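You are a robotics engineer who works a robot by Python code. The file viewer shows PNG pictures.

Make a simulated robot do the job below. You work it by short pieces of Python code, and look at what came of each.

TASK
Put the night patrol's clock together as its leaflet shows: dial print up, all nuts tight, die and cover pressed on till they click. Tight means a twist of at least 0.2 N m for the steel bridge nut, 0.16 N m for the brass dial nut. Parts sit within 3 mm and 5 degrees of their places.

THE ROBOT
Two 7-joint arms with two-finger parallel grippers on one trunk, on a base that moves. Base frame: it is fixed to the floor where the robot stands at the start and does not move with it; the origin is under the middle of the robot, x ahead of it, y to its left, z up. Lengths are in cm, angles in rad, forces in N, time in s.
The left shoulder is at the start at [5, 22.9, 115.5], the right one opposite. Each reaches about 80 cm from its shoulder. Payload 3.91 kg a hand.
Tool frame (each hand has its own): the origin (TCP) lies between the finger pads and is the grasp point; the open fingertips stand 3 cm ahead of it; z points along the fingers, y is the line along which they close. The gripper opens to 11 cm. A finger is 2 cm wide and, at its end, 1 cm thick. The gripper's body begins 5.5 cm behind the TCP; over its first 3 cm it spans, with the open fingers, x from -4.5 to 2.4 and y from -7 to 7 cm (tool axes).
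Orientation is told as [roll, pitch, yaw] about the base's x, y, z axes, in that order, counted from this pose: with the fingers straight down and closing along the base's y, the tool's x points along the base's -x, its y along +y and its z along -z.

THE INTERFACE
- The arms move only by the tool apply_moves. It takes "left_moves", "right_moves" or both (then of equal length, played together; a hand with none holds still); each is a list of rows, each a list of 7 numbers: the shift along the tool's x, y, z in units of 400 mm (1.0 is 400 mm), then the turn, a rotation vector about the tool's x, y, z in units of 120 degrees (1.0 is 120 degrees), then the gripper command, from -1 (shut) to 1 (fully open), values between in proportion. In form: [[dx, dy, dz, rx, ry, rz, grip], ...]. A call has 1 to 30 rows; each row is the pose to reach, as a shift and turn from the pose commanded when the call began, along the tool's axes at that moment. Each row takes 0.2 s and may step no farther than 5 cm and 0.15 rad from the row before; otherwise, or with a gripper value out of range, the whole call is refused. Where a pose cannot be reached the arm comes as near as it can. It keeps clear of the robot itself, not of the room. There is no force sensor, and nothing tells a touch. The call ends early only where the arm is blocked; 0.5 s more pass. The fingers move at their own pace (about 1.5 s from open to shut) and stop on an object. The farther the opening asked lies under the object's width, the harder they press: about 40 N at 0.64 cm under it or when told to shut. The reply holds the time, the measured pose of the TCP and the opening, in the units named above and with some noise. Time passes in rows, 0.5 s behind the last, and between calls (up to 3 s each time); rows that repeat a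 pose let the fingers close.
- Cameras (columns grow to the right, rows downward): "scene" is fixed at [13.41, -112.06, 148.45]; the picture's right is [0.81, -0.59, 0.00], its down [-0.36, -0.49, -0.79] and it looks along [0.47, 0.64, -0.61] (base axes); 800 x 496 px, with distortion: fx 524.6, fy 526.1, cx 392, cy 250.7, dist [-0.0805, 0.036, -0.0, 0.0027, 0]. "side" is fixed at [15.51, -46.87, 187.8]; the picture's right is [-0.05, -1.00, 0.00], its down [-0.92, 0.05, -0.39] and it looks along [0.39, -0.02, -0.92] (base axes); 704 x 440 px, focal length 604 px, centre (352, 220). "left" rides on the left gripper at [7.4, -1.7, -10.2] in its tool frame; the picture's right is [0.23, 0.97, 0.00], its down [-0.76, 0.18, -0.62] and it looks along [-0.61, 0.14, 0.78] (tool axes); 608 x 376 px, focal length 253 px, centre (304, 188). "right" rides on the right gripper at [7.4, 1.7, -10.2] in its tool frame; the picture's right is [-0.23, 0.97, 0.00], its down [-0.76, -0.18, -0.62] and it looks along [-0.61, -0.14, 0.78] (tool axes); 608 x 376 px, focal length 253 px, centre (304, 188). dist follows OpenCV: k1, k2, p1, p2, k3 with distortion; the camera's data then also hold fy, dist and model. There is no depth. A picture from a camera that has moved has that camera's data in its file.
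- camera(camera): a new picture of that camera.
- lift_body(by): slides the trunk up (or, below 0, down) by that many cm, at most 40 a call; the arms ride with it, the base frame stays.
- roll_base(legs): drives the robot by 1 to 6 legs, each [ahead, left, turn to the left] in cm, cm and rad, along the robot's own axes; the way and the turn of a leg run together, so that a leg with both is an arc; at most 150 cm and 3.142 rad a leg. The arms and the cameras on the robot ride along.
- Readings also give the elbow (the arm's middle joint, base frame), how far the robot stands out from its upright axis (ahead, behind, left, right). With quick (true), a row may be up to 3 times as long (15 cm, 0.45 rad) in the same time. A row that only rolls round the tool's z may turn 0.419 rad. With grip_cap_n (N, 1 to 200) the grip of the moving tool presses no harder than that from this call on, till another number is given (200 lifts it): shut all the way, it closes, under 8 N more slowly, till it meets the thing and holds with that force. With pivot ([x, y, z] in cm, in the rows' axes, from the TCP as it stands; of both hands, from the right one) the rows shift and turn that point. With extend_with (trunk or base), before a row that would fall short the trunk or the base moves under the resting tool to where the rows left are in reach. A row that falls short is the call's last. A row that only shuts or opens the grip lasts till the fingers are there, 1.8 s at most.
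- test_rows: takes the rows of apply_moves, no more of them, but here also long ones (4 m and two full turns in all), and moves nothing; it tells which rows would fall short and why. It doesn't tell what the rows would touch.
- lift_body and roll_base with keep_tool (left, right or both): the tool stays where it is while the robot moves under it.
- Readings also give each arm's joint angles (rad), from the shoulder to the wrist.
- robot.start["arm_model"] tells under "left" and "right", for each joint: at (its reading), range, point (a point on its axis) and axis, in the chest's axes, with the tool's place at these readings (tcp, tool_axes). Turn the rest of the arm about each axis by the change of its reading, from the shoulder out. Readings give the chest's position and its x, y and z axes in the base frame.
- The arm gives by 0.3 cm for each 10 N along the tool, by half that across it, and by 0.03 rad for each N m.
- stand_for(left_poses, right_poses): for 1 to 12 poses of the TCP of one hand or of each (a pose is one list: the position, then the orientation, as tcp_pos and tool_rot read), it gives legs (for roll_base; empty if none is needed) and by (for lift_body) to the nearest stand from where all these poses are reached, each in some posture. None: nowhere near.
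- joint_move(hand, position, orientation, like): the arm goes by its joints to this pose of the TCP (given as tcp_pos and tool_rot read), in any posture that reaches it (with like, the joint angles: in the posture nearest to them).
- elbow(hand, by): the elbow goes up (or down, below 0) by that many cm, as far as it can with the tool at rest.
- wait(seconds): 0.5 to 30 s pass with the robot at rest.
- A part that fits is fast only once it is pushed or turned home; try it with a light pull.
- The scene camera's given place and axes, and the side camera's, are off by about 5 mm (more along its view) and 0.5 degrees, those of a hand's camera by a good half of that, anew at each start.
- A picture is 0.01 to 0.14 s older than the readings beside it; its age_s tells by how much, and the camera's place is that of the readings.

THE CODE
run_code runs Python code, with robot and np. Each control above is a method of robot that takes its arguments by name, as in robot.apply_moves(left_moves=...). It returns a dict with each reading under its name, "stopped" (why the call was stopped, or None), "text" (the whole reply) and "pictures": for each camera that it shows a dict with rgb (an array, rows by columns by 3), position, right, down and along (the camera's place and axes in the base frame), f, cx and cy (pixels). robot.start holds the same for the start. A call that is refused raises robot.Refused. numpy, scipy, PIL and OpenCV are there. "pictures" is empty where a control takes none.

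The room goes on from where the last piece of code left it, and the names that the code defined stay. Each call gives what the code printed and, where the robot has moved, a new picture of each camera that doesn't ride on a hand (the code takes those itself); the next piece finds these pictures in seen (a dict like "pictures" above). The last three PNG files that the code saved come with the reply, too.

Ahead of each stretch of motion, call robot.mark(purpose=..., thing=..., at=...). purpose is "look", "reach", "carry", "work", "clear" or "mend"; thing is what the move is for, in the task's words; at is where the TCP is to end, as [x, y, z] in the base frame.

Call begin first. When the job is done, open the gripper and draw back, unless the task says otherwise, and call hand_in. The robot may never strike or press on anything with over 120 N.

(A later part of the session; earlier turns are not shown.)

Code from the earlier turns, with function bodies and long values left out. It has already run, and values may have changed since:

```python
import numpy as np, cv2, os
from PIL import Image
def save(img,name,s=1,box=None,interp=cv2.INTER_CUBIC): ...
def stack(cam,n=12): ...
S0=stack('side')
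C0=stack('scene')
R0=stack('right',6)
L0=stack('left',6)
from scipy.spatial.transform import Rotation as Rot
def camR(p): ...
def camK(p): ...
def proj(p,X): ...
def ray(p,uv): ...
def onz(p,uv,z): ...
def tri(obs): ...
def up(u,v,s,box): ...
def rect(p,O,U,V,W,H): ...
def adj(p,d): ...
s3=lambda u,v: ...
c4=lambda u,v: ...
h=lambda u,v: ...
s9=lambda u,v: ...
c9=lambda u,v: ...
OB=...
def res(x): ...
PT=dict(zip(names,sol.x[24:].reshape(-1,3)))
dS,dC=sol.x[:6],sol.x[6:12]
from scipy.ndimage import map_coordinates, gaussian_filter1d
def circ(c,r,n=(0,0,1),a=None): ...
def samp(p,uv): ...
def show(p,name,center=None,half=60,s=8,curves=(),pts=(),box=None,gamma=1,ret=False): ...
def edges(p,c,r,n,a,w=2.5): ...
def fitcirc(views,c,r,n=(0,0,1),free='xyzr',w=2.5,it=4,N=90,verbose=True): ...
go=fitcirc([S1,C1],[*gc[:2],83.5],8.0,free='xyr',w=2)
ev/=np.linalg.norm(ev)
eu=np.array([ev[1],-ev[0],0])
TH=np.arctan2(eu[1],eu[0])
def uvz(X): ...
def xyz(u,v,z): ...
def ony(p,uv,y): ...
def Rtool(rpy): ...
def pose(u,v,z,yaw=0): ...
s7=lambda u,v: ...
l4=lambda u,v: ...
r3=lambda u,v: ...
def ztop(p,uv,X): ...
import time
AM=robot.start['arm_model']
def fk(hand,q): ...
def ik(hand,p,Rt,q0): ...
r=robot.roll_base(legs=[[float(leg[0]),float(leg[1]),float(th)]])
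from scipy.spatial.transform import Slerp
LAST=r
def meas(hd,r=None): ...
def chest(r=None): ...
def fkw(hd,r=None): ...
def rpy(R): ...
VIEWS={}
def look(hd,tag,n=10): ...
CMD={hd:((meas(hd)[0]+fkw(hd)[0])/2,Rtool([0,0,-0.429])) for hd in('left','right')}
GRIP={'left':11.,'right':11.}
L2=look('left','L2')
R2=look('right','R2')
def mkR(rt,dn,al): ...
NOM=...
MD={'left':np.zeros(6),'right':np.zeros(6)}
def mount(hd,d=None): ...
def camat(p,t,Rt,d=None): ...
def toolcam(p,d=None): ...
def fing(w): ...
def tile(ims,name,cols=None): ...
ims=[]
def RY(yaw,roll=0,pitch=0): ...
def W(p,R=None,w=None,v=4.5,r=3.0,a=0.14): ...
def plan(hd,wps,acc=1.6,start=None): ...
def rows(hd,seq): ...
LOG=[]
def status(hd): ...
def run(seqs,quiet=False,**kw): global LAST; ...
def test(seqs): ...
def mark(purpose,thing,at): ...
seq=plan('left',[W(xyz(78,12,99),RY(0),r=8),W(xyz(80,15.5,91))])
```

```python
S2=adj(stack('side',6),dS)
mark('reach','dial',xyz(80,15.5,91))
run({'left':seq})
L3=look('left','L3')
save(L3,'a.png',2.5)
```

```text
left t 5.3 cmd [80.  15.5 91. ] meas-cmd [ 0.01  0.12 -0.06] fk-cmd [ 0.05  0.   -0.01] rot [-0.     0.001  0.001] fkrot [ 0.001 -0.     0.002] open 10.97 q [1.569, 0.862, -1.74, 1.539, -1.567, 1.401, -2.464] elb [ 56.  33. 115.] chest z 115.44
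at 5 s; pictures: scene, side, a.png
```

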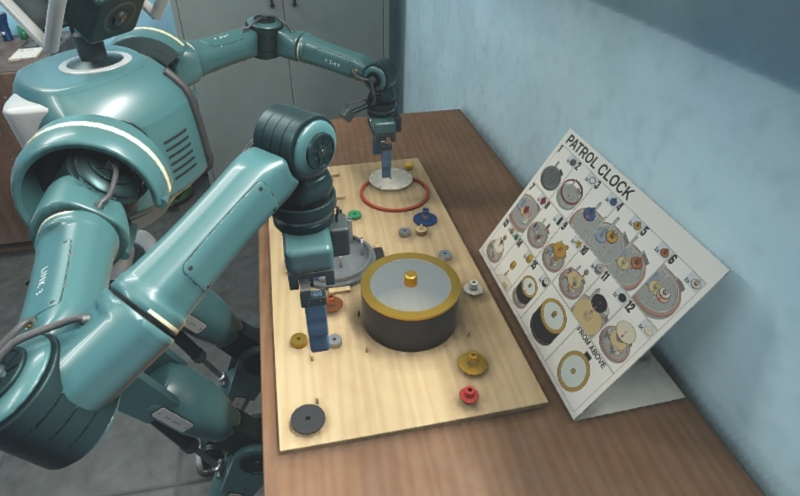

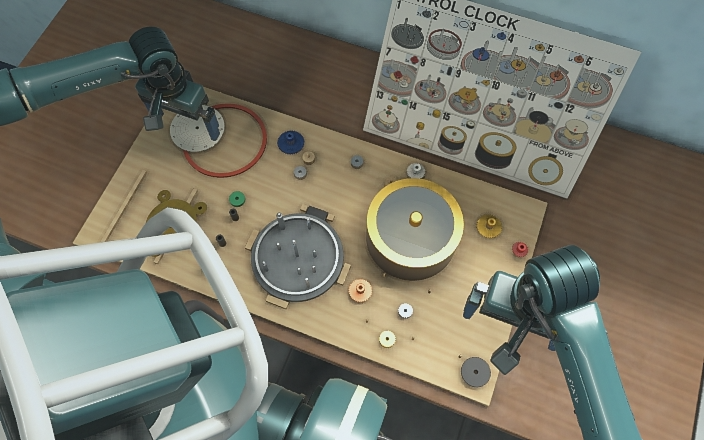

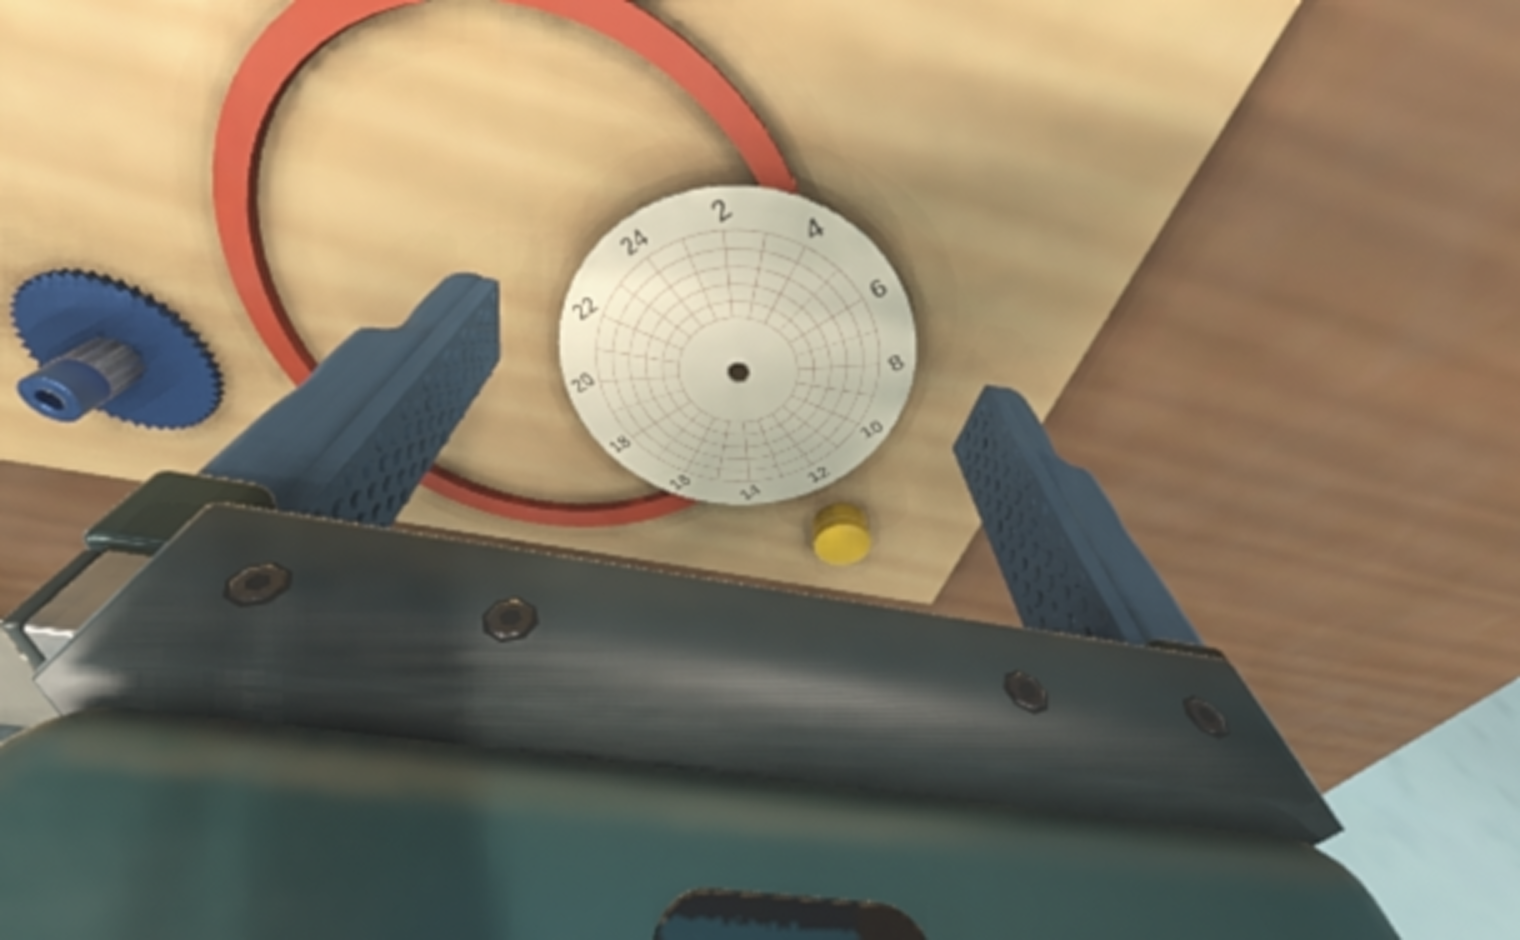

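```python
PAR={};PRI={};OBS={}
def par(k,v,s=5.,force=False):
    if force or k not in PAR: PAR[k]=float(v);PRI[k]=(float(v),s)
def pars(n,keys,vals,s=5.,force=False):
    for k,v,si in zip(keys,vals,np.broadcast_to(s,len(keys))): par(n+'.'+k,v,si,force)
D6=['x','y','z','a','b','c']
class G:
    def __init__(s,P): s.P=P;s.used=set()
    def __call__(s,n,keys=None):
        if keys is None: s.used.add(n);return s.P[n]
        ks=[n+'.'+k for k in keys]; s.used.update(ks); return np.array([s.P[k] for k in ks])
def gP(): return G(PAR)
FIX={'S0':('S',S0),'C0':('C',C0)}
S2raw=dict(S0);S2raw['rgb']=S2['rgb'];S2raw['f32']=S2['f32'];FIX['S2']=('S',S2raw)
for c,d in(('S',dS),('C',dC)):
    pars(c,D6,np.zeros(6),[.5]*3+[.008]*3)
    for k,v in zip(D6,d):PAR[c+'.'+k]=v
for hd in('left','right'):
    pars('m'+hd,D6,np.zeros(6),[.3]*3+[.005]*3); pars('o'+hd,D6,np.zeros(6),[.1]*3+[.002]*3)
def camtool(p):
    c,Rc=NOM[p['hand']]; Rt=camR(p).T@Rc; return p['position']-Rt@c,Rt
def regview(tag,free=False):
    p=VIEWS[tag]; pars('v'+tag,D6,np.zeros(6),[.3]*3+[.01]*3 if free else [.03]*3+[.0007]*3,True)
    for nm,(t,Rt),sp,sr in(('meas',p['meas'],.06,.001),('cam',camtool(p),.08,.0015),('fk',p['fk'],.06,.001)):
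        def f(g,t=t,Rt=Rt,sp=sp,sr=sr):
            a,b=toolp(g,tag); return np.r_[(a-t)/sp,Rot.from_matrix(b@Rt.T).as_rotvec()/sr]
        OBS[tag,nm]=f
def toolp(g,tag):
    p=VIEWS[tag]; d=g('v'+tag,D6); t,Rt=p['cmd']
    if not p.get('start'): d=d+g('o'+p['hand'],D6)
    return t+d[:3],Rot.from_rotvec(d[3:]).as_matrix()@Rt
def cam(tag,g=None):
    g=g or gP()
    if tag in FIX: return adj(FIX[tag][1],g(FIX[tag][0],D6))
    p=VIEWS[tag]; return camat(p,*toolp(g,tag),g('m'+p['hand'],D6))
def tcam(tag,g=None):
    g=g or gP(); p=VIEWS[tag]; return toolcam(p,g('m'+p['hand'],D6))
for tag,p,hd in(('L0',L0,'left'),('R0',R0,'right')):
    p['hand']=hd;p['meas']=meas(hd,robot.start);p['fk']=fkw(hd,robot.start);p['open']=11;p['start']=True
    p['cmd']=(np.array(AM[hd]['tcp'])+[0,0,115.5],np.array(AM[hd]['tool_axes']).T);VIEWS[tag]=p
for tag in VIEWS: regview(tag)
def obspt(tag,name,fn,uv,s=.4,tool=False):
    uv=np.array(uv,float); OBS[tag,name]=lambda g:(proj((tcam if tool else cam)(tag,g),fn(g))-uv)/s
def handmask(tag,uv):
    if tag in FIX: return np.ones(len(uv),bool)
    p=VIEWS[tag]
    if 'mask' not in p:
        q=tcam(tag); m=np.zeros((376,608),np.uint8); w=p['open']/2
        bx=lambda X,Y,Z:np.array([[x,y,z] for x in X for y in Y for z in Z],float)
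        for B in [bx((-1.08,1.08),(s*(w-.03),s*(w+t)),Z) for s in(-1,1) for t,Z in((1.15,(3.05,.5)),(1.9,(1,-5)))]+[bx((-4.5,2.4),(-7.3,7.3),(-5.4,-7))]:
            cv2.fillConvexPoly(m,cv2.convexHull(np.round(proj(q,B)).astype(np.int32)),1)
        m[300:]=1; p['mask']=cv2.dilate(m,np.ones((3,3),np.uint8))
    i=np.clip(np.round(uv).astype(int),0,[607,375]); return p['mask'][i[:,1],i[:,0]]==0
EDG={}
def obsedge(tag,name,fn,ts,w=2.,s=.25,sb=.3,tool=False,mask=True,gmin=5,pol=0,ch=None):
    ts=np.asarray(ts,float); cf=(tcam if tool else cam); p=cf(tag); g=gP()
    uv=proj(p,fn(g,ts)); t=proj(p,fn(g,ts+1e-3))-uv; t/=np.linalg.norm(t,axis=1)[:,None]; nn=np.c_[t[:,1],-t[:,0]]
    ss=np.arange(-w-1.5,w+1.51,.125); pr=samp(p,uv[:,None]+ss[None,:,None]*nn[:,None])
    gr=gaussian_filter1d(pr,4,axis=1,order=1,mode='nearest')*8
    gg=np.linalg.norm(gr,axis=2) if pol==0 else np.maximum(0,pol*(gr@np.array(ch or (.58,.58,.58))))
    gg[:,:12]=0;gg[:,-12:]=0; i=gg.argmax(1); H,Wd=p['rgb'].shape[:2]
    ok=(i>12)&(i<len(ss)-13)&(gg.max(1)>gmin)&(uv[:,0]>3)&(uv[:,0]<Wd-4)&(uv[:,1]>3)&(uv[:,1]<H-4)
    if mask: ok&=handmask(tag,uv)
    OBS.pop((tag,name),None);EDG.pop((tag,name),None)
    if ok.sum()<3: return 0
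    e=(uv+ss[i][:,None]*nn)[ok];nn=nn[ok];tk=ts[ok];N=len(tk); se=s*np.sqrt(max(1,N/12)); k=1-1/np.sqrt(1+N*sb*sb/se/se)
    def f(g):
        r=((proj(cf(tag,g),fn(g,tk))-e)*nn).sum(1); m=np.median(r); r=m+.4*np.arcsinh((r-m)/.4)
        return (r-k*r.mean())/se
    OBS[tag,name]=f; EDG[tag,name]=(e,fn,ts,tool); return N
def solve(it=4,free=None,verbose=True):
    global COV,KEYS
    keys=[k for k in PAR if free is None or any(k.startswith(f) for f in free)]; ix={k:i for i,k in enumerate(keys)}; n=len(keys)
    for _ in range(it):
        A=np.diag([1/PRI[k][1]**2 for k in keys]); b=np.array([(PRI[k][0]-PAR[k])/PRI[k][1]**2 for k in keys]); rep={}
        for nm,f in OBS.items():
            g=gP(); r=f(g); us=[k for k in g.used if k in ix]
            if not us: continue
            J=np.zeros((len(r),len(us)))
            for j,k in enumerate(us):
                v=PAR[k];PAR[k]=v+1e-5;J[:,j]=(f(g)-r)/1e-5;PAR[k]=v
            wt=1/(1+(r/2.5)**2); ii=[ix[k] for k in us]; A[np.ix_(ii,ii)]+=J.T@(J*wt[:,None]); b[ii]-=J.T@(wt*r); rep[nm]=np.sqrt((r**2).sum()/min(len(r),12))
        d=np.linalg.solve(A,b)
        for k,x in zip(keys,d):PAR[k]+=x
    COV=np.linalg.inv(A);KEYS=ix
    for hd in MD: MD[hd]=gP()('m'+hd,D6)
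    if verbose: print('worst',[(k,round(v,1)) for k,v in sorted(rep.items(),key=lambda x:-x[1])[:6]])
def pp(*ns):
    for n in ns: print(n,' '.join('%s=%.3f(%.3f)'%(k[len(n)+1:],PAR[k],np.sqrt(COV[KEYS[k],KEYS[k]]) if k in KEYS else -1) for k in PAR if k.startswith(n+'.') or k==n))
def U3(a): a=np.asarray(a,float); return a[...,0:1]*eu+a[...,1:2]*ev+a[...,2:3]*np.array([0,0,1.])
def pt(n): return lambda g:U3(g(n,'uvz'))
def cf_(n,rk='r',zk='z'): return lambda g,a:circ(U3(np.r_[g(n,'uv'),g(n,[zk])]),g(n,[rk])[0],(0,0,1),a+TH)
FULL=np.linspace(0,2*np.pi,48,endpoint=False)
def viewfit(tag,center,half=60,s=8,gamma=1,extra=(),name=None,box=None):
    p=cam(tag); g=gP(); cur=[];pts=[]
    for (t,n),(e,fn,ts,tool) in EDG.items():
        if t==tag: pts+=list(e)
    im,box=show(p,'',center,half,s,list(extra),ret=True,gamma=gamma,box=box)
    for q in pts: cv2.circle(im,tuple(int(v) for v in np.round(((q-box[:2]+.5)*s-.5)*16)),24,(0,255,255),-1,cv2.LINE_AA,4)
    if name: Image.fromarray(im).save(name)
    return im
# point observations
tagof=dict(S='S0',C='C0',R='R0',L='L0')
OB2={n:{tagof[c]:uv for c,uv in o.items()} for n,o in OB.items()}
for n,uv in dict(copper=(522,61),red=(88,298),brass=(225,361),silver=(500,479),snut2=(667,467),snut1=(812,427),green=(989,331),bridge=(1227,231),lugF=(1288,109),lugB=(1110,287),lugL=(1216,310),sp1=(1119,66),sp2=(1057,187),sp3=(1008,287),bBR=(148,428)).items(): OB2[n]['L2']=h(*uv)
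for n,uv in dict(black=(743,97),snut3=(1062,149),copper=(1277,121),red=(813,502),brass=(911,515),snut2=(1326,468),bFR=(640,7)).items(): OB2[n]['R2']=h(*uv)
for n,uv in dict(dial=(738,372),blue=(49,400),die=(842,543),bBL=(932,604)).items(): OB2[n]['L3']=h(*uv)
for n,o in OB2.items():
    if n in('knob','post'):continue
    pars(n,'uvz',uvz(PT[n]))
    for tag,uv in o.items(): obspt(tag,'p'+n,pt(n),uv,.4)
par('bz',83.1)
OBS['b','flat']=lambda g:(np.array([g(n+'.z') for n in('bFL','bBL','bBR','bFR')])-g('bz'))/.01
pars('fg',['w','z','x'],[0,3,1],[.1,.05,.03])
for tag,cs_ in(('L2',[((375,147),(162,98),-1,1),((382,462),(162,98),-1,-1),((1066-720,160),(360,138),1,1),((930-720,412),(360,138),1,-1)]),('R2',[((345,885-720),(175,138),-1,1),((478,1140-720),(175,138),-1,-1),((1003-720,880-720),(373,98),1,1),((1001-720,1188-720),(373,98),1,-1)])):
    for uv,bx,sy,sx in cs_:
        obspt(tag,'f%d%d'%(sy,sx),lambda g,sy=sy,sx=sx,tag=tag:np.array([sx*g('fg.x'),sy*(VIEWS[tag]['open']/2+g('fg.w')),g('fg.z')]),up(*uv,10,bx),.5,tool=True)
t0=time.time();solve();print(time.time()-t0);pp('mleft','mright','oleft','oright','fg','bz','dial','S','C')
```

```text
worst [(('L0', 'psnut2'), np.float64(2.0)), (('L2', 'psnut2'), np.float64(1.6)), (('L2', 'pbBR'), np.float64(1.6)), (('S0', 'pbBL'), np.float64(1.4)), (('C0', 'pbFR'), np.float64(1.4)), (('L0', 'cam'), np.float64(1.3))]
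0.9833431243896484
mleft x=-0.061(0.076) y=0.301(0.032) z=0.189(0.125) a=-0.001(0.001) b=-0.002(0.002) c=-0.000(0.001)
mright x=-0.005(0.078) y=0.075(0.031) z=0.014(0.122) a=0.001(0.001) b=-0.002(0.002) c=-0.001(0.001)
oleft x=0.051(0.032) y=0.011(0.031) z=-0.019(0.031) a=0.000(0.001) b=0.000(0.001) c=0.001(0.001)
oright x=-0.008(0.041) y=-0.030(0.042) z=-0.023(0.043) a=0.000(0.001) b=0.001(0.001) c=0.000(0.001)
fg w=0.117(0.053) z=2.993(0.049) x=0.969(0.013)
bz =83.074(0.158)
dial u=82.399(0.114) v=15.718(0.051) z=83.866(0.186)
S x=-0.231(0.265) y=-0.268(0.262) z=-0.163(0.181) a=-0.002(0.002) b=-0.000(0.002) c=-0.001(0.001)
C x=0.391(0.160) y=-0.061(0.158) z=-0.015(0.215) a=0.000(0.001) b=-0.003(0.002) c=-0.003(0.001)
at 5 s; pictures: none, as the robot has not moved
```

```python
def line(A,B): return lambda g,t:A(g)+(B(g)-A(g))*t[:,None]
def addfingers(tag,w=1.5):
    op=VIEWS[tag]['open']/2
    for sy in(-1,1):
        c=lambda sx,z,sy=sy:(lambda g:np.array([sx*g('fg.x'),sy*(op+g('fg.w')),g('fg.z')+z]))
        obsedge(tag,'ft%d'%sy,line(c(1,0),c(-1,0)),np.linspace(.15,.85,10),w,tool=True,mask=False,sb=.2)
        obsedge(tag,'fb%d'%sy,line(c(-1,0),c(-1,-4)),np.linspace(.08,1,14),w,tool=True,mask=False,sb=.2)
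        obsedge(tag,'fe%d'%sy,line(c(1,0),lambda g,sy=sy,c=c:c(1,0)(g)+[0,sy*.6,0]),np.linspace(.25,.9,5),w,tool=True,mask=False,sb=.2)
par('dial.r',5.35); pars('gask','uv',uvz(go[:3])[:2]);pars('gask',['z','ro','ri'],[83.55,8.35,7.5])
pars('clk','uv',[64.67,-13.9]);pars('clk',['zw','ro','ri','zf','rf'],[85.2,7.4,7.0,84.2,8.3])
par('black.r',2.8);par('green.r',1.55);pars('cov',['u','v','z','ro','ri'],[76,-31.9,91,8.4,6.6])
def addall(w):
    for tag in('L3','L2','S0','C0'): obsedge(tag,'dial',cf_('dial'),FULL,w)
    for tag in('L3','L2','S0'):
        for rk in('ro','ri'): obsedge(tag,'gask'+rk,cf_('gask',rk),np.radians(np.linspace(150,400,40)),w)
    for tag in('L2','S2','R0','L0','R2'):
        for rk in('ro','ri'): obsedge(tag,'wall'+rk,cf_('clk',rk,'zw'),FULL,min(w,1.2))
    for tag in('R2','R0','S0','C0'): obsedge(tag,'black',cf_('black'),FULL,w)
    for tag in('L2','S0'): obsedge(tag,'green',cf_('green'),FULL,w)
    for tag in('L2','S0','C0','R2'): obsedge(tag,'covri',cf_('cov','ri'),FULL,w*1.3)
    for tag in('L2','L3','R2','R0'): addfingers(tag)
for w in(3,2,1.2): addall(w);solve(2,verbose=w<2)
pp('mleft','mright','oleft','oright','fg','bz','dial','gask','clk','black','green','cov')
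viewfit('L3',None,s=4,box=(0,0,430,260),name='a.png');
viewfit('L2',None,s=4,box=(60,0,500,240),name='b.png');
```

```text
worst [(('L0', 'psnut2'), np.float64(2.7)), (('R0', 'fe1'), np.float64(1.9)), (('L2', 'psnut2'), np.float64(1.8)), (('L3', 'gaskro'), np.float64(1.7)), (('R2', 'pbrass'), np.float64(1.7)), (('S0', 'pgreen'), np.float64(1.6))]
mleft x=-0.088(0.065) y=0.322(0.020) z=0.206(0.115) a=-0.002(0.001) b=-0.002(0.001) c=0.001(0.001)
mright x=-0.024(0.067) y=0.070(0.020) z=0.037(0.114) a=0.000(0.001) b=-0.003(0.001) c=-0.001(0.001)
oleft x=0.042(0.030) y=0.036(0.029) z=-0.030(0.030) a=0.000(0.001) b=0.000(0.001) c=0.000(0.001)
oright x=-0.020(0.038) y=-0.046(0.041) z=0.005(0.039) a=0.000(0.001) b=0.001(0.001) c=0.000(0.001)
fg w=0.100(0.048) z=2.991(0.049) x=0.970(0.009)
bz =83.082(0.142)
dial u=82.455(0.086) v=15.756(0.036) z=83.768(0.139) r=5.428(0.025)
gask u=82.041(0.079) v=9.413(0.034) z=83.706(0.128) ro=8.365(0.025) ri=7.383(0.025)
clk u=64.793(0.075) v=-13.709(0.027) zw=85.032(0.138) ro=7.519(0.021) ri=7.072(0.021) zf=84.200(5.000) rf=8.300(5.000)
black u=56.726(0.071) v=-49.953(0.036) z=84.086(0.141) r=2.520(0.021)
green u=71.164(0.092) v=1.428(0.067) z=83.887(0.187) r=1.598(0.040)
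cov u=76.062(0.083) v=-31.781(0.029) z=90.939(0.134) ro=8.400(5.000) ri=6.782(0.023)
at 5 s; pictures: a.png, b.png
```

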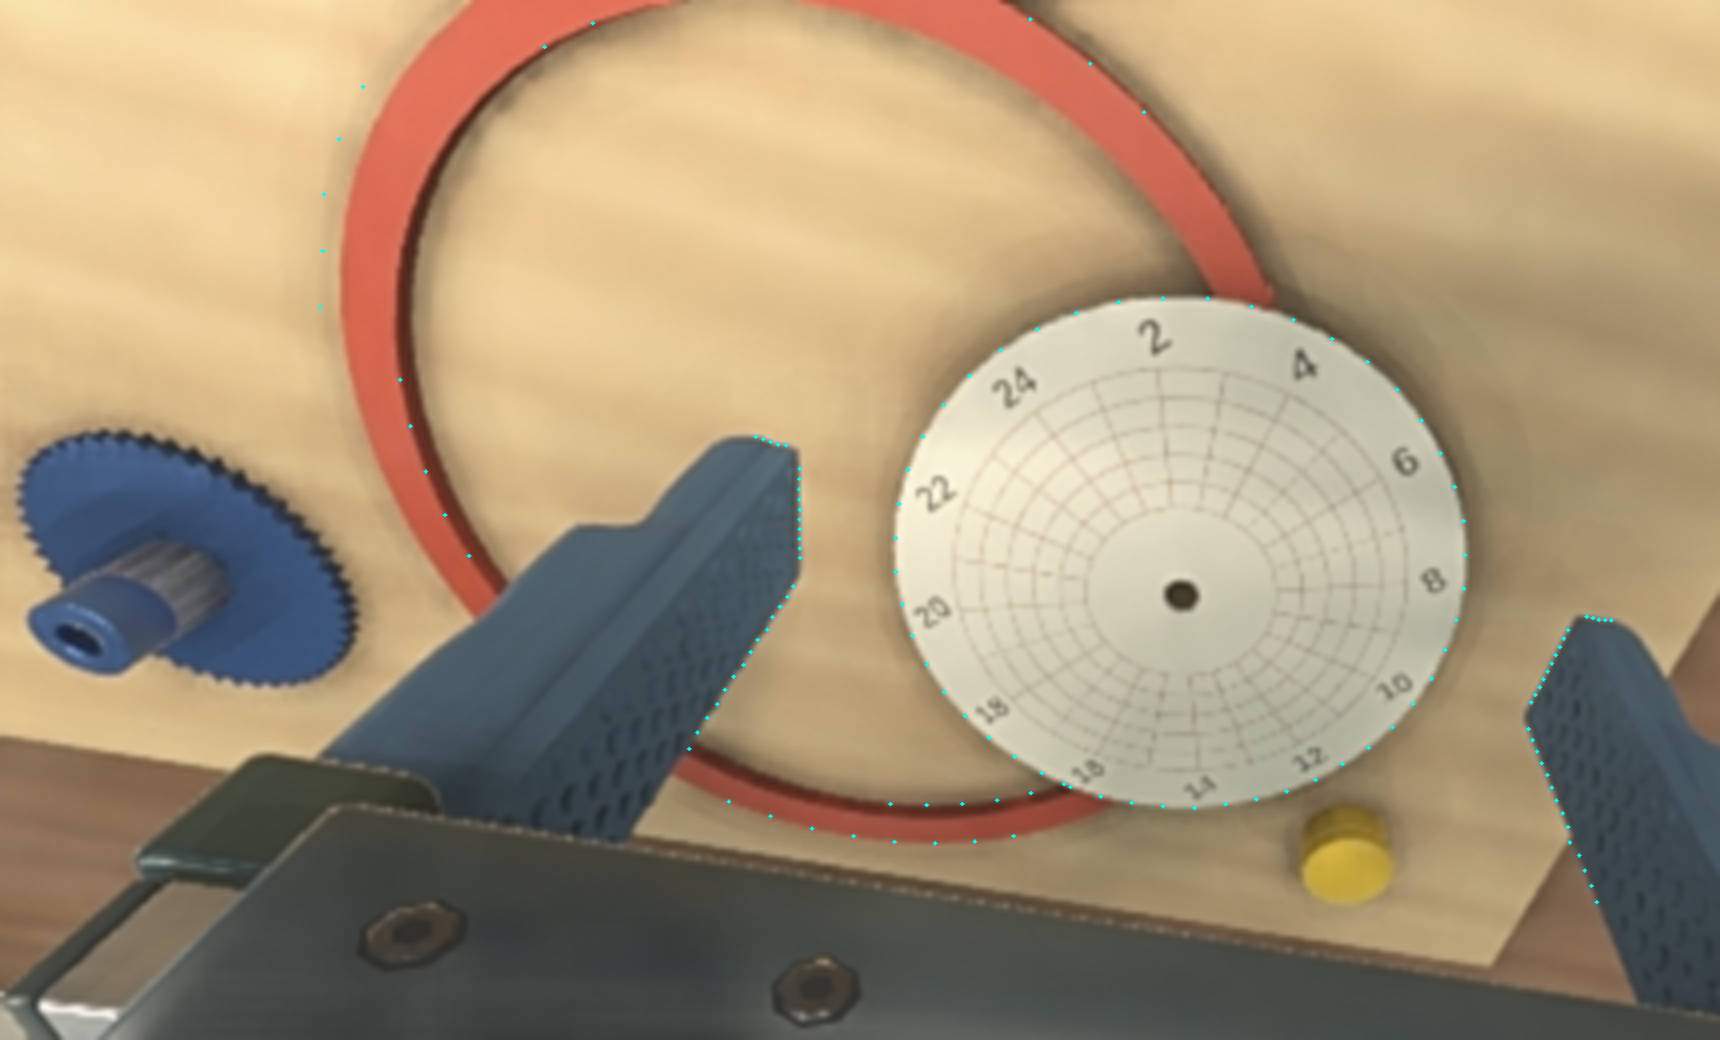

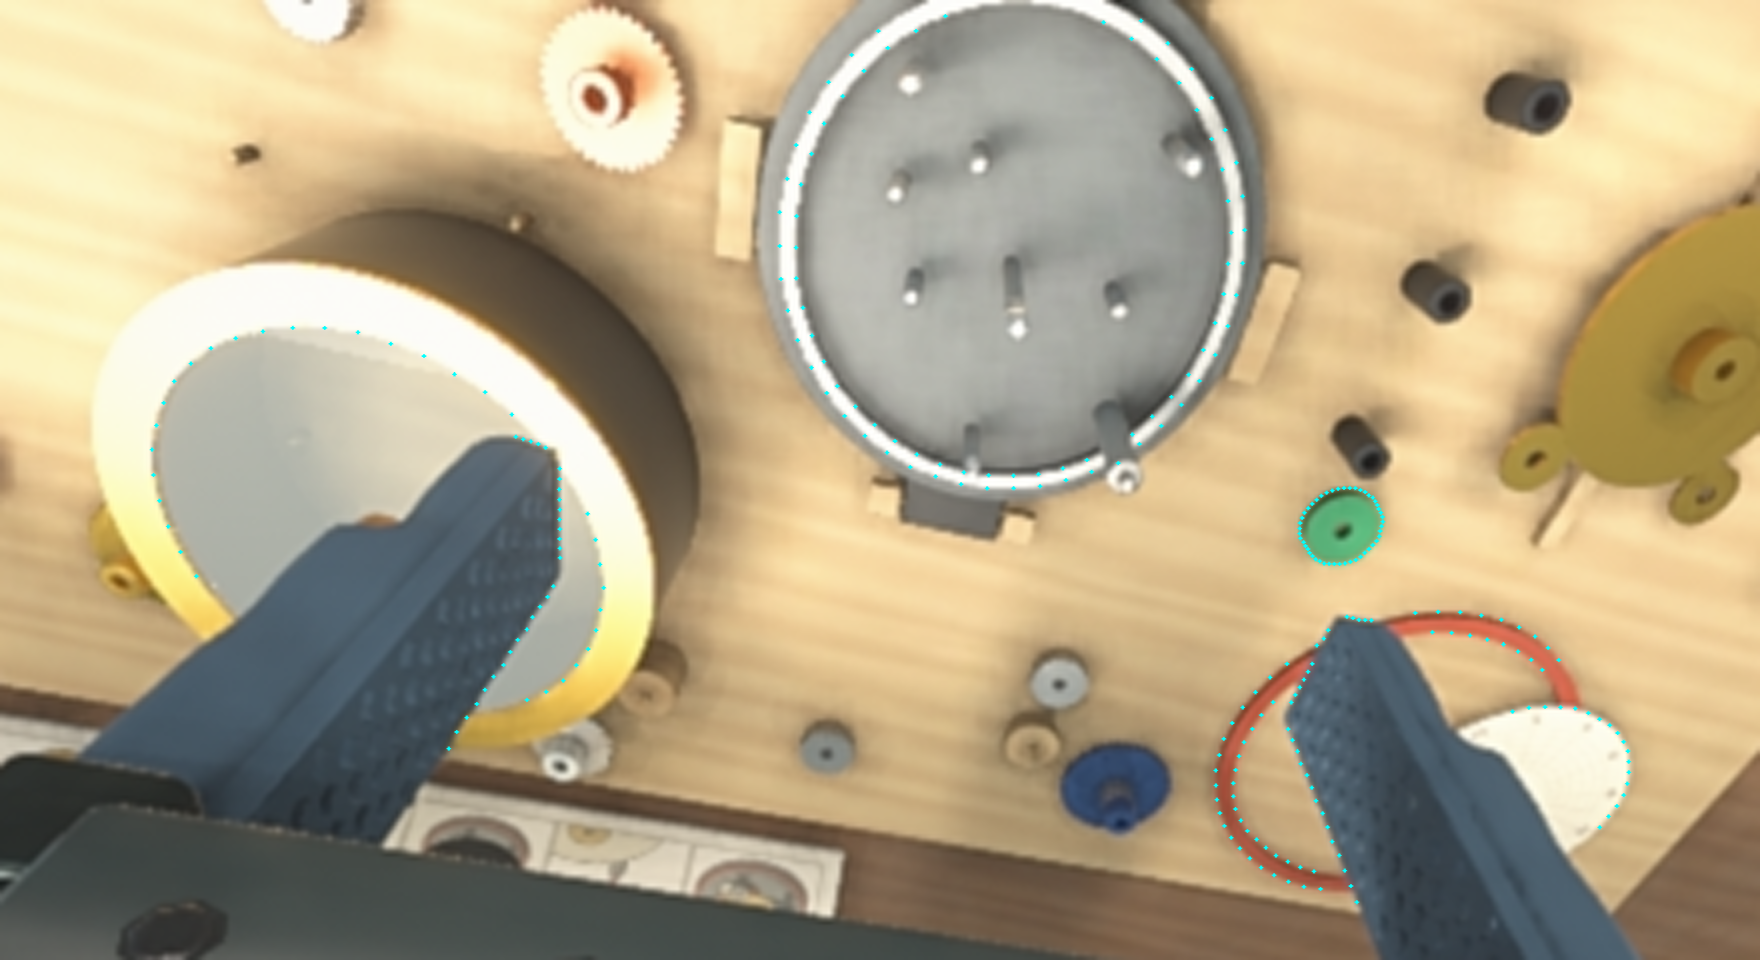

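```python
def obsman(tag,name,fn,uvs,s=.4,tool=False,rng=(0,2*np.pi)):
    cf=(tcam if tool else cam); uvs=np.array(uvs,float); tt=np.linspace(*rng,721); g=gP(); c=proj(cf(tag),fn(g,tt))
    tk=tt[np.argmin(np.linalg.norm(c[None]-uvs[:,None],axis=2),1)]
    t=proj(cf(tag),fn(g,tk+1e-3))-proj(cf(tag),fn(g,tk)); t/=np.linalg.norm(t,axis=1)[:,None]; nn=np.c_[t[:,1],-t[:,0]]
    OBS[tag,name]=lambda g:((proj(cf(tag,g),fn(g,tk))-uvs)*nn).sum(1)/s
def drop(f):
    for k in [k for k in OBS if f(k)]: OBS.pop(k);EDG.pop(k,None)
drop(lambda k:k[1].startswith('gask') or k==('L0','psnut2'))
z4=lambda L:[up(*x,4,(0,0)) for x in L]
gbot=lambda g,a:circ(U3(np.r_[g('gask','uv'),g('bz')]),g('gask.ri'),(0,0,1),a+TH)
for it in range(3):
    obsman('L3','gaskro',cf_('gask','ro'),z4([(342,270),(380,115),(465,5),(370,420),(440,560),(485,615),(935,843),(800,823),(1050,826),(1200,175),(1100,72),(1000,2)]),1.)
    obsman('L3','gaskri',cf_('gask','ri'),z4([(395,290),(420,175),(500,82),(600,20),(420,450),(480,575),(930,817),(800,797),(1030,802),(1213,295),(1120,165),(950,42),(810,2)]),1.)
    obsman('L3','gaskrb',gbot,z4([(411,290),(438,450),(500,578),(930,803),(800,783),(1030,790)]),1.)
    solve(2,verbose=False)
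pp('gask')
for it in range(2):
    obsedge('L3','gaskro',cf_('gask','ro'),np.radians(np.linspace(150,360,50)),1.2)
    obsedge('L3','gaskri',cf_('gask','ri'),np.radians(np.linspace(130,380,50)),1.0)
    obsedge('L3','gaskrb',gbot,np.radians(np.linspace(260,380,30)),1.0)
    obsedge('S0','gaskro',cf_('gask','ro'),np.radians(np.linspace(280,390,20)),1.)
    obsedge('L2','gaskro',cf_('gask','ro'),np.radians(np.linspace(300,390,20)),1.)
    solve(2)
pp('gask','dial','bz','fg','mleft','clk','oleft')
g=gP()
viewfit('L3',None,s=5,box=(60,0,400,230),name='a.png',extra=[cf_('gask','ro')(g,FULL),cf_('gask','ri')(g,FULL)]);
show(cam('C0'),'b.png',U3(g('dial','uvz')),(32,22),20)
```

```text
gask u=82.217(0.090) v=9.570(0.043) z=83.458(0.149) ro=8.385(0.044) ri=7.624(0.036)
worst [(('L2', 'psnut2'), np.float64(2.5)), (('C0', 'pgreen'), np.float64(1.9)), (('R0', 'fe1'), np.float64(1.8)), (('C0', 'pbrass'), np.float64(1.8)), (('S0', 'pgreen'), np.float64(1.7)), (('R2', 'pbrass'), np.float64(1.6))]
worst [(('L2', 'psnut2'), np.float64(2.5)), (('C0', 'pgreen'), np.float64(1.9)), (('R0', 'fe1'), np.float64(1.8)), (('C0', 'pbrass'), np.float64(1.8)), (('S0', 'pgreen'), np.float64(1.7)), (('R2', 'pbrass'), np.float64(1.6))]
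gask u=82.167(0.080) v=9.600(0.032) z=83.613(0.130) ro=8.364(0.023) ri=7.593(0.023)
dial u=82.411(0.085) v=15.749(0.035) z=83.815(0.138) r=5.414(0.026)
bz =83.138(0.132)
fg w=0.113(0.047) z=2.994(0.049) x=0.973(0.009)
mleft x=-0.089(0.063) y=0.311(0.020) z=0.168(0.113) a=-0.002(0.001) b=-0.001(0.001) c=0.000(0.001)
clk u=64.741(0.073) v=-13.704(0.026) zw=85.061(0.134) ro=7.517(0.020) ri=7.070(0.020) zf=84.200(5.000) rf=8.300(5.000)
oleft x=0.046(0.030) y=0.032(0.029) z=-0.038(0.030) a=0.000(0.001) b=0.000(0.001) c=0.001(0.001)
at 5 s; pictures: a.png, b.png
```

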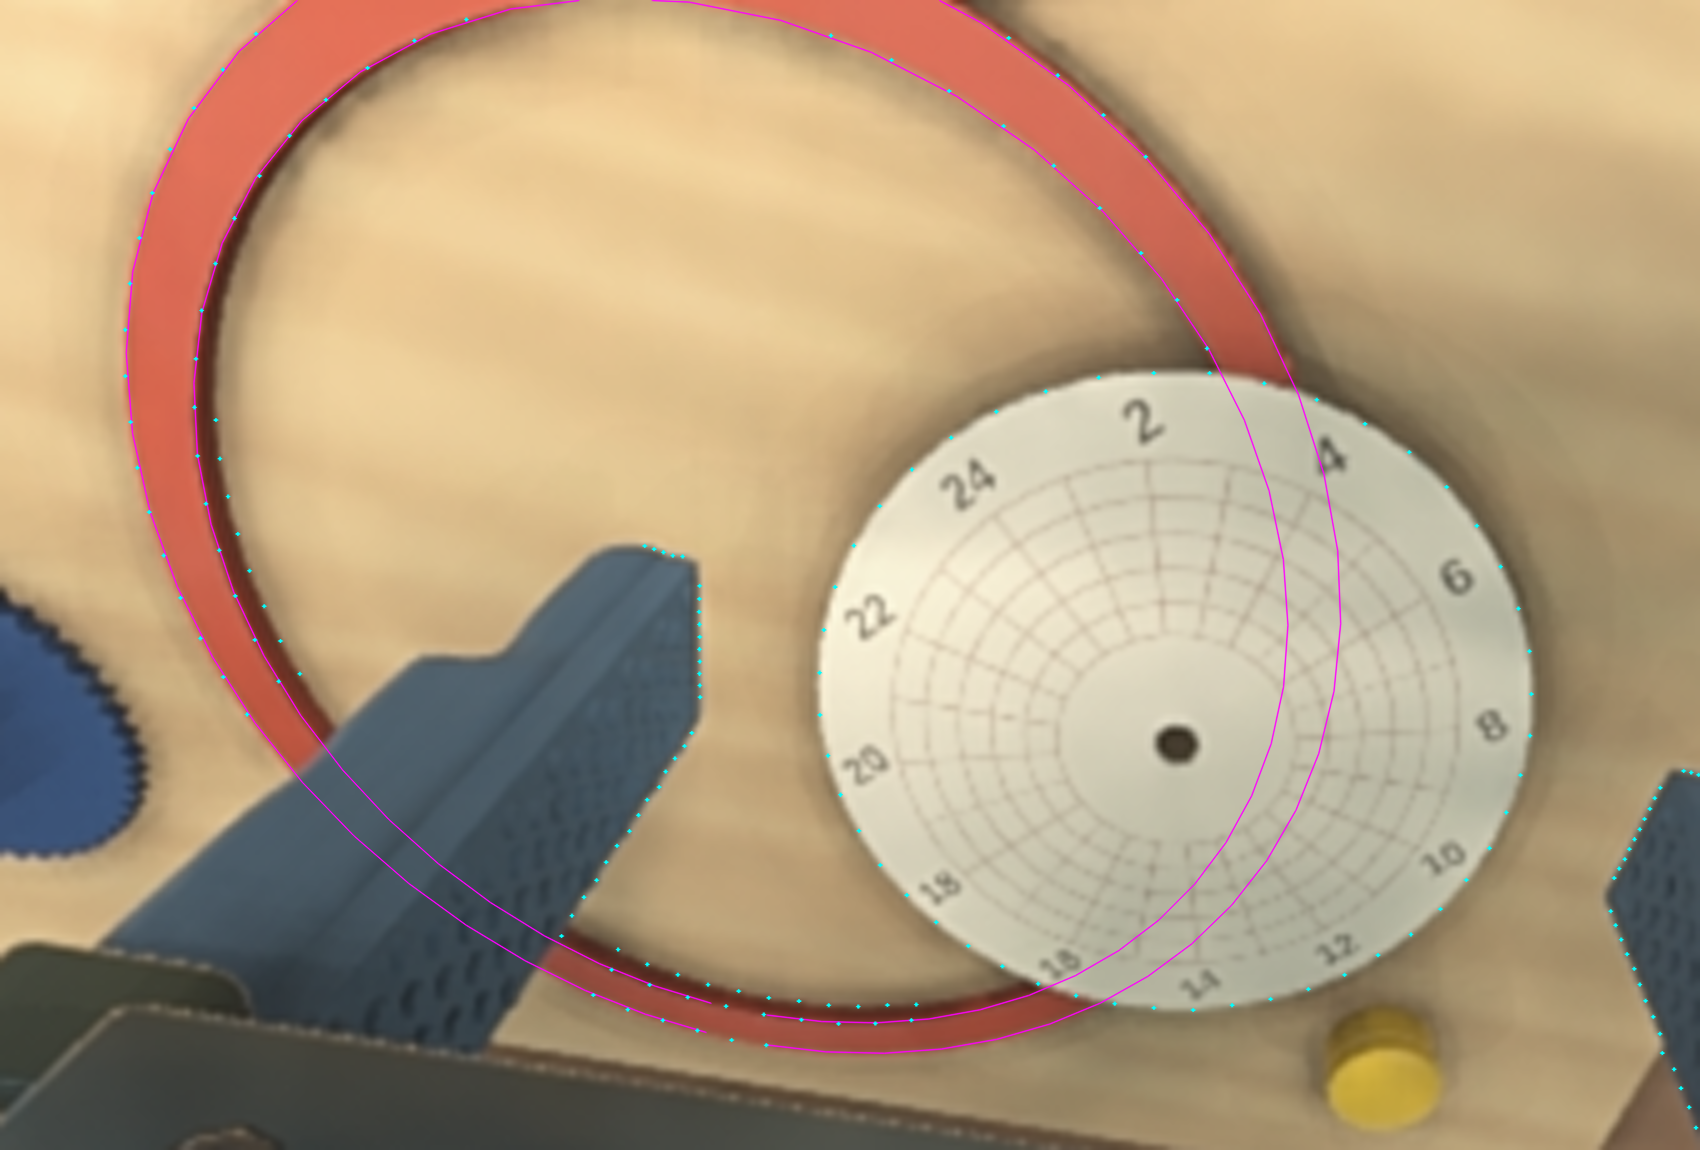

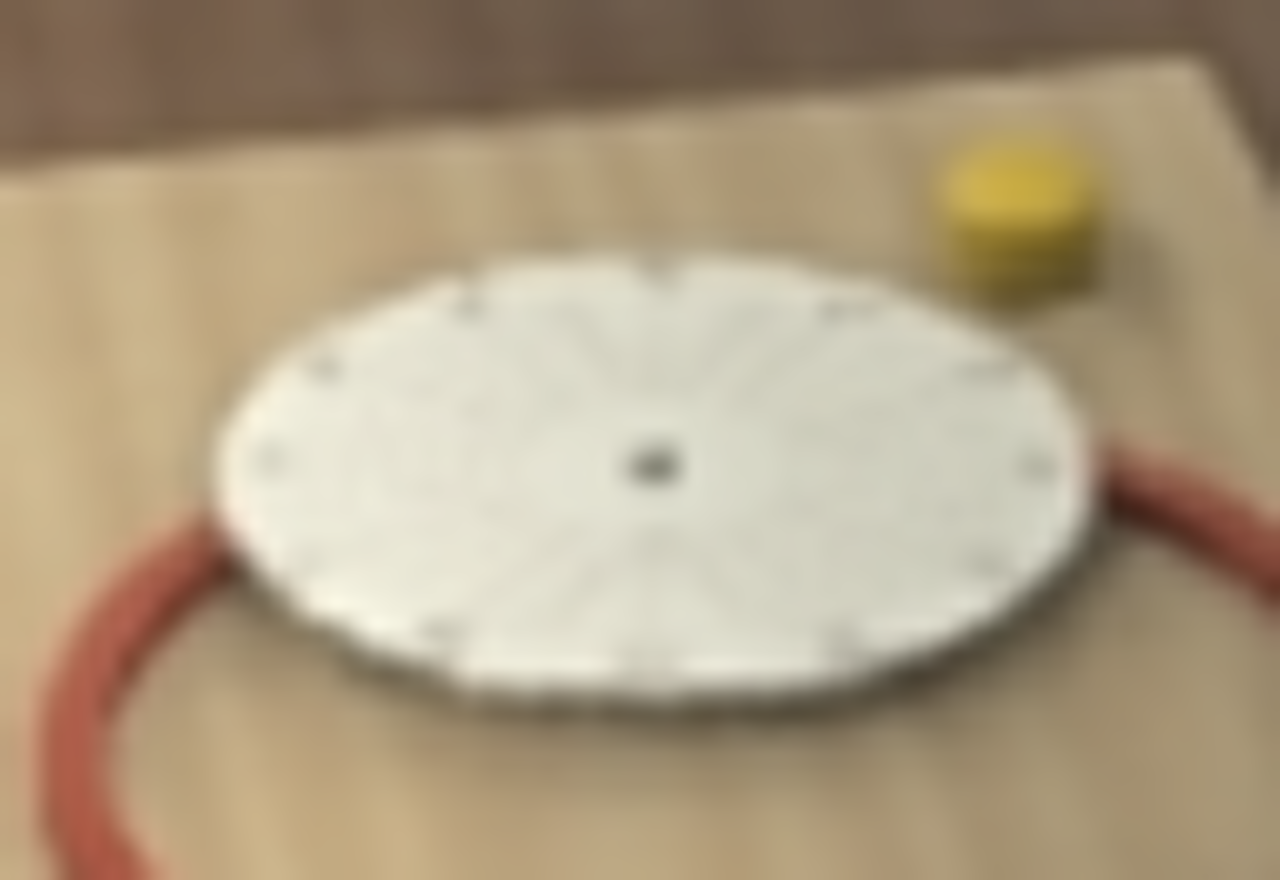

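```python
def T(hd,uvz_,R=None,**k):
    o=gP()('o'+hd,D6)
    return W(U3(uvz_)-o[:3],None if R is None else Rot.from_rotvec(-o[3:]).as_matrix()@R,**k)
du,dv,dz=gP()('dial','uvz')
mark('reach','dial',U3([du,dv,86.6]))
run({'left':plan('left',[T('left',(80.1,dv,86.58),RY(0),v=2,r=.8),T('left',(du,dv,86.58),v=.8)])})
L4=look('left','L4');regview('L4')
FIX['C4']=('C',stack('scene',6))
for w in(2.5,1.2):
    obsedge('L4','dial',cf_('dial'),FULL,w);obsedge('L4','gaskro',cf_('gask','ro'),np.radians(np.linspace(200,360,50)),w);solve(2)
pp('dial','bz','fg','mleft','oleft','vL4')
def fingw(tag,g=None):
    t,Rt=toolp(g or gP(),tag); w=VIEWS[tag]['open']/2+PAR['fg.w']; out=[]
    for s in(-1,1):
        for y in(s*w,s*(w+.95)): out.append(np.array([[1,y,1],[1,y,3],[-1,y,3],[-1,y,1]])@Rt.T+t)
    return out
viewfit('L4',None,s=5,box=(140,20,460,220),name='a.png')
show(cam('C4'),'b.png',U3(gP()('dial','uvz')),(32,26),20,fingw('L4'))
```

```text
left t 7.0 cmd [82.382 15.701 86.618] meas-cmd [ 0.02 -0.01 -0.08] fk-cmd [ 0.02 -0.18  0.01] rot [0.002 0.003 0.002] fkrot [-0.001  0.002  0.003] open 10.97 q [1.48, 0.778, -1.745, 1.379, -1.588, 1.325, -2.532] elb [ 57.  31. 113.] chest z 115.43
worst [(('L2', 'psnut2'), np.float64(2.5)), (('C0', 'pgreen'), np.float64(2.0)), (('R0', 'fe1'), np.float64(1.8)), (('C0', 'pbrass'), np.float64(1.8)), (('S0', 'pgreen'), np.float64(1.7)), (('L2', 'pgreen'), np.float64(1.6))]
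worst [(('L2', 'psnut2'), np.float64(2.5)), (('C0', 'pgreen'), np.float64(2.0)), (('R0', 'fe1'), np.float64(1.8)), (('C0', 'pbrass'), np.float64(1.8)), (('S0', 'pgreen'), np.float64(1.7)), (('L2', 'pgreen'), np.float64(1.6))]
dial u=82.432(0.079) v=15.743(0.029) z=83.778(0.133) r=5.422(0.023)
bz =83.105(0.129)
fg w=0.105(0.046) z=2.993(0.049) x=0.972(0.009)
mleft x=-0.101(0.062) y=0.320(0.018) z=0.181(0.112) a=-0.002(0.001) b=-0.001(0.001) c=0.001(0.001)
oleft x=0.040(0.026) y=0.006(0.026) z=-0.030(0.025) a=0.000(0.001) b=0.001(0.001) c=0.001(0.001)
vL4 x=-0.023(0.020) y=-0.032(0.020) z=0.022(0.021) a=0.000(0.001) b=0.001(0.001) c=0.001(0.001)
at 7 s; pictures: scene, side, a.png, b.png
```

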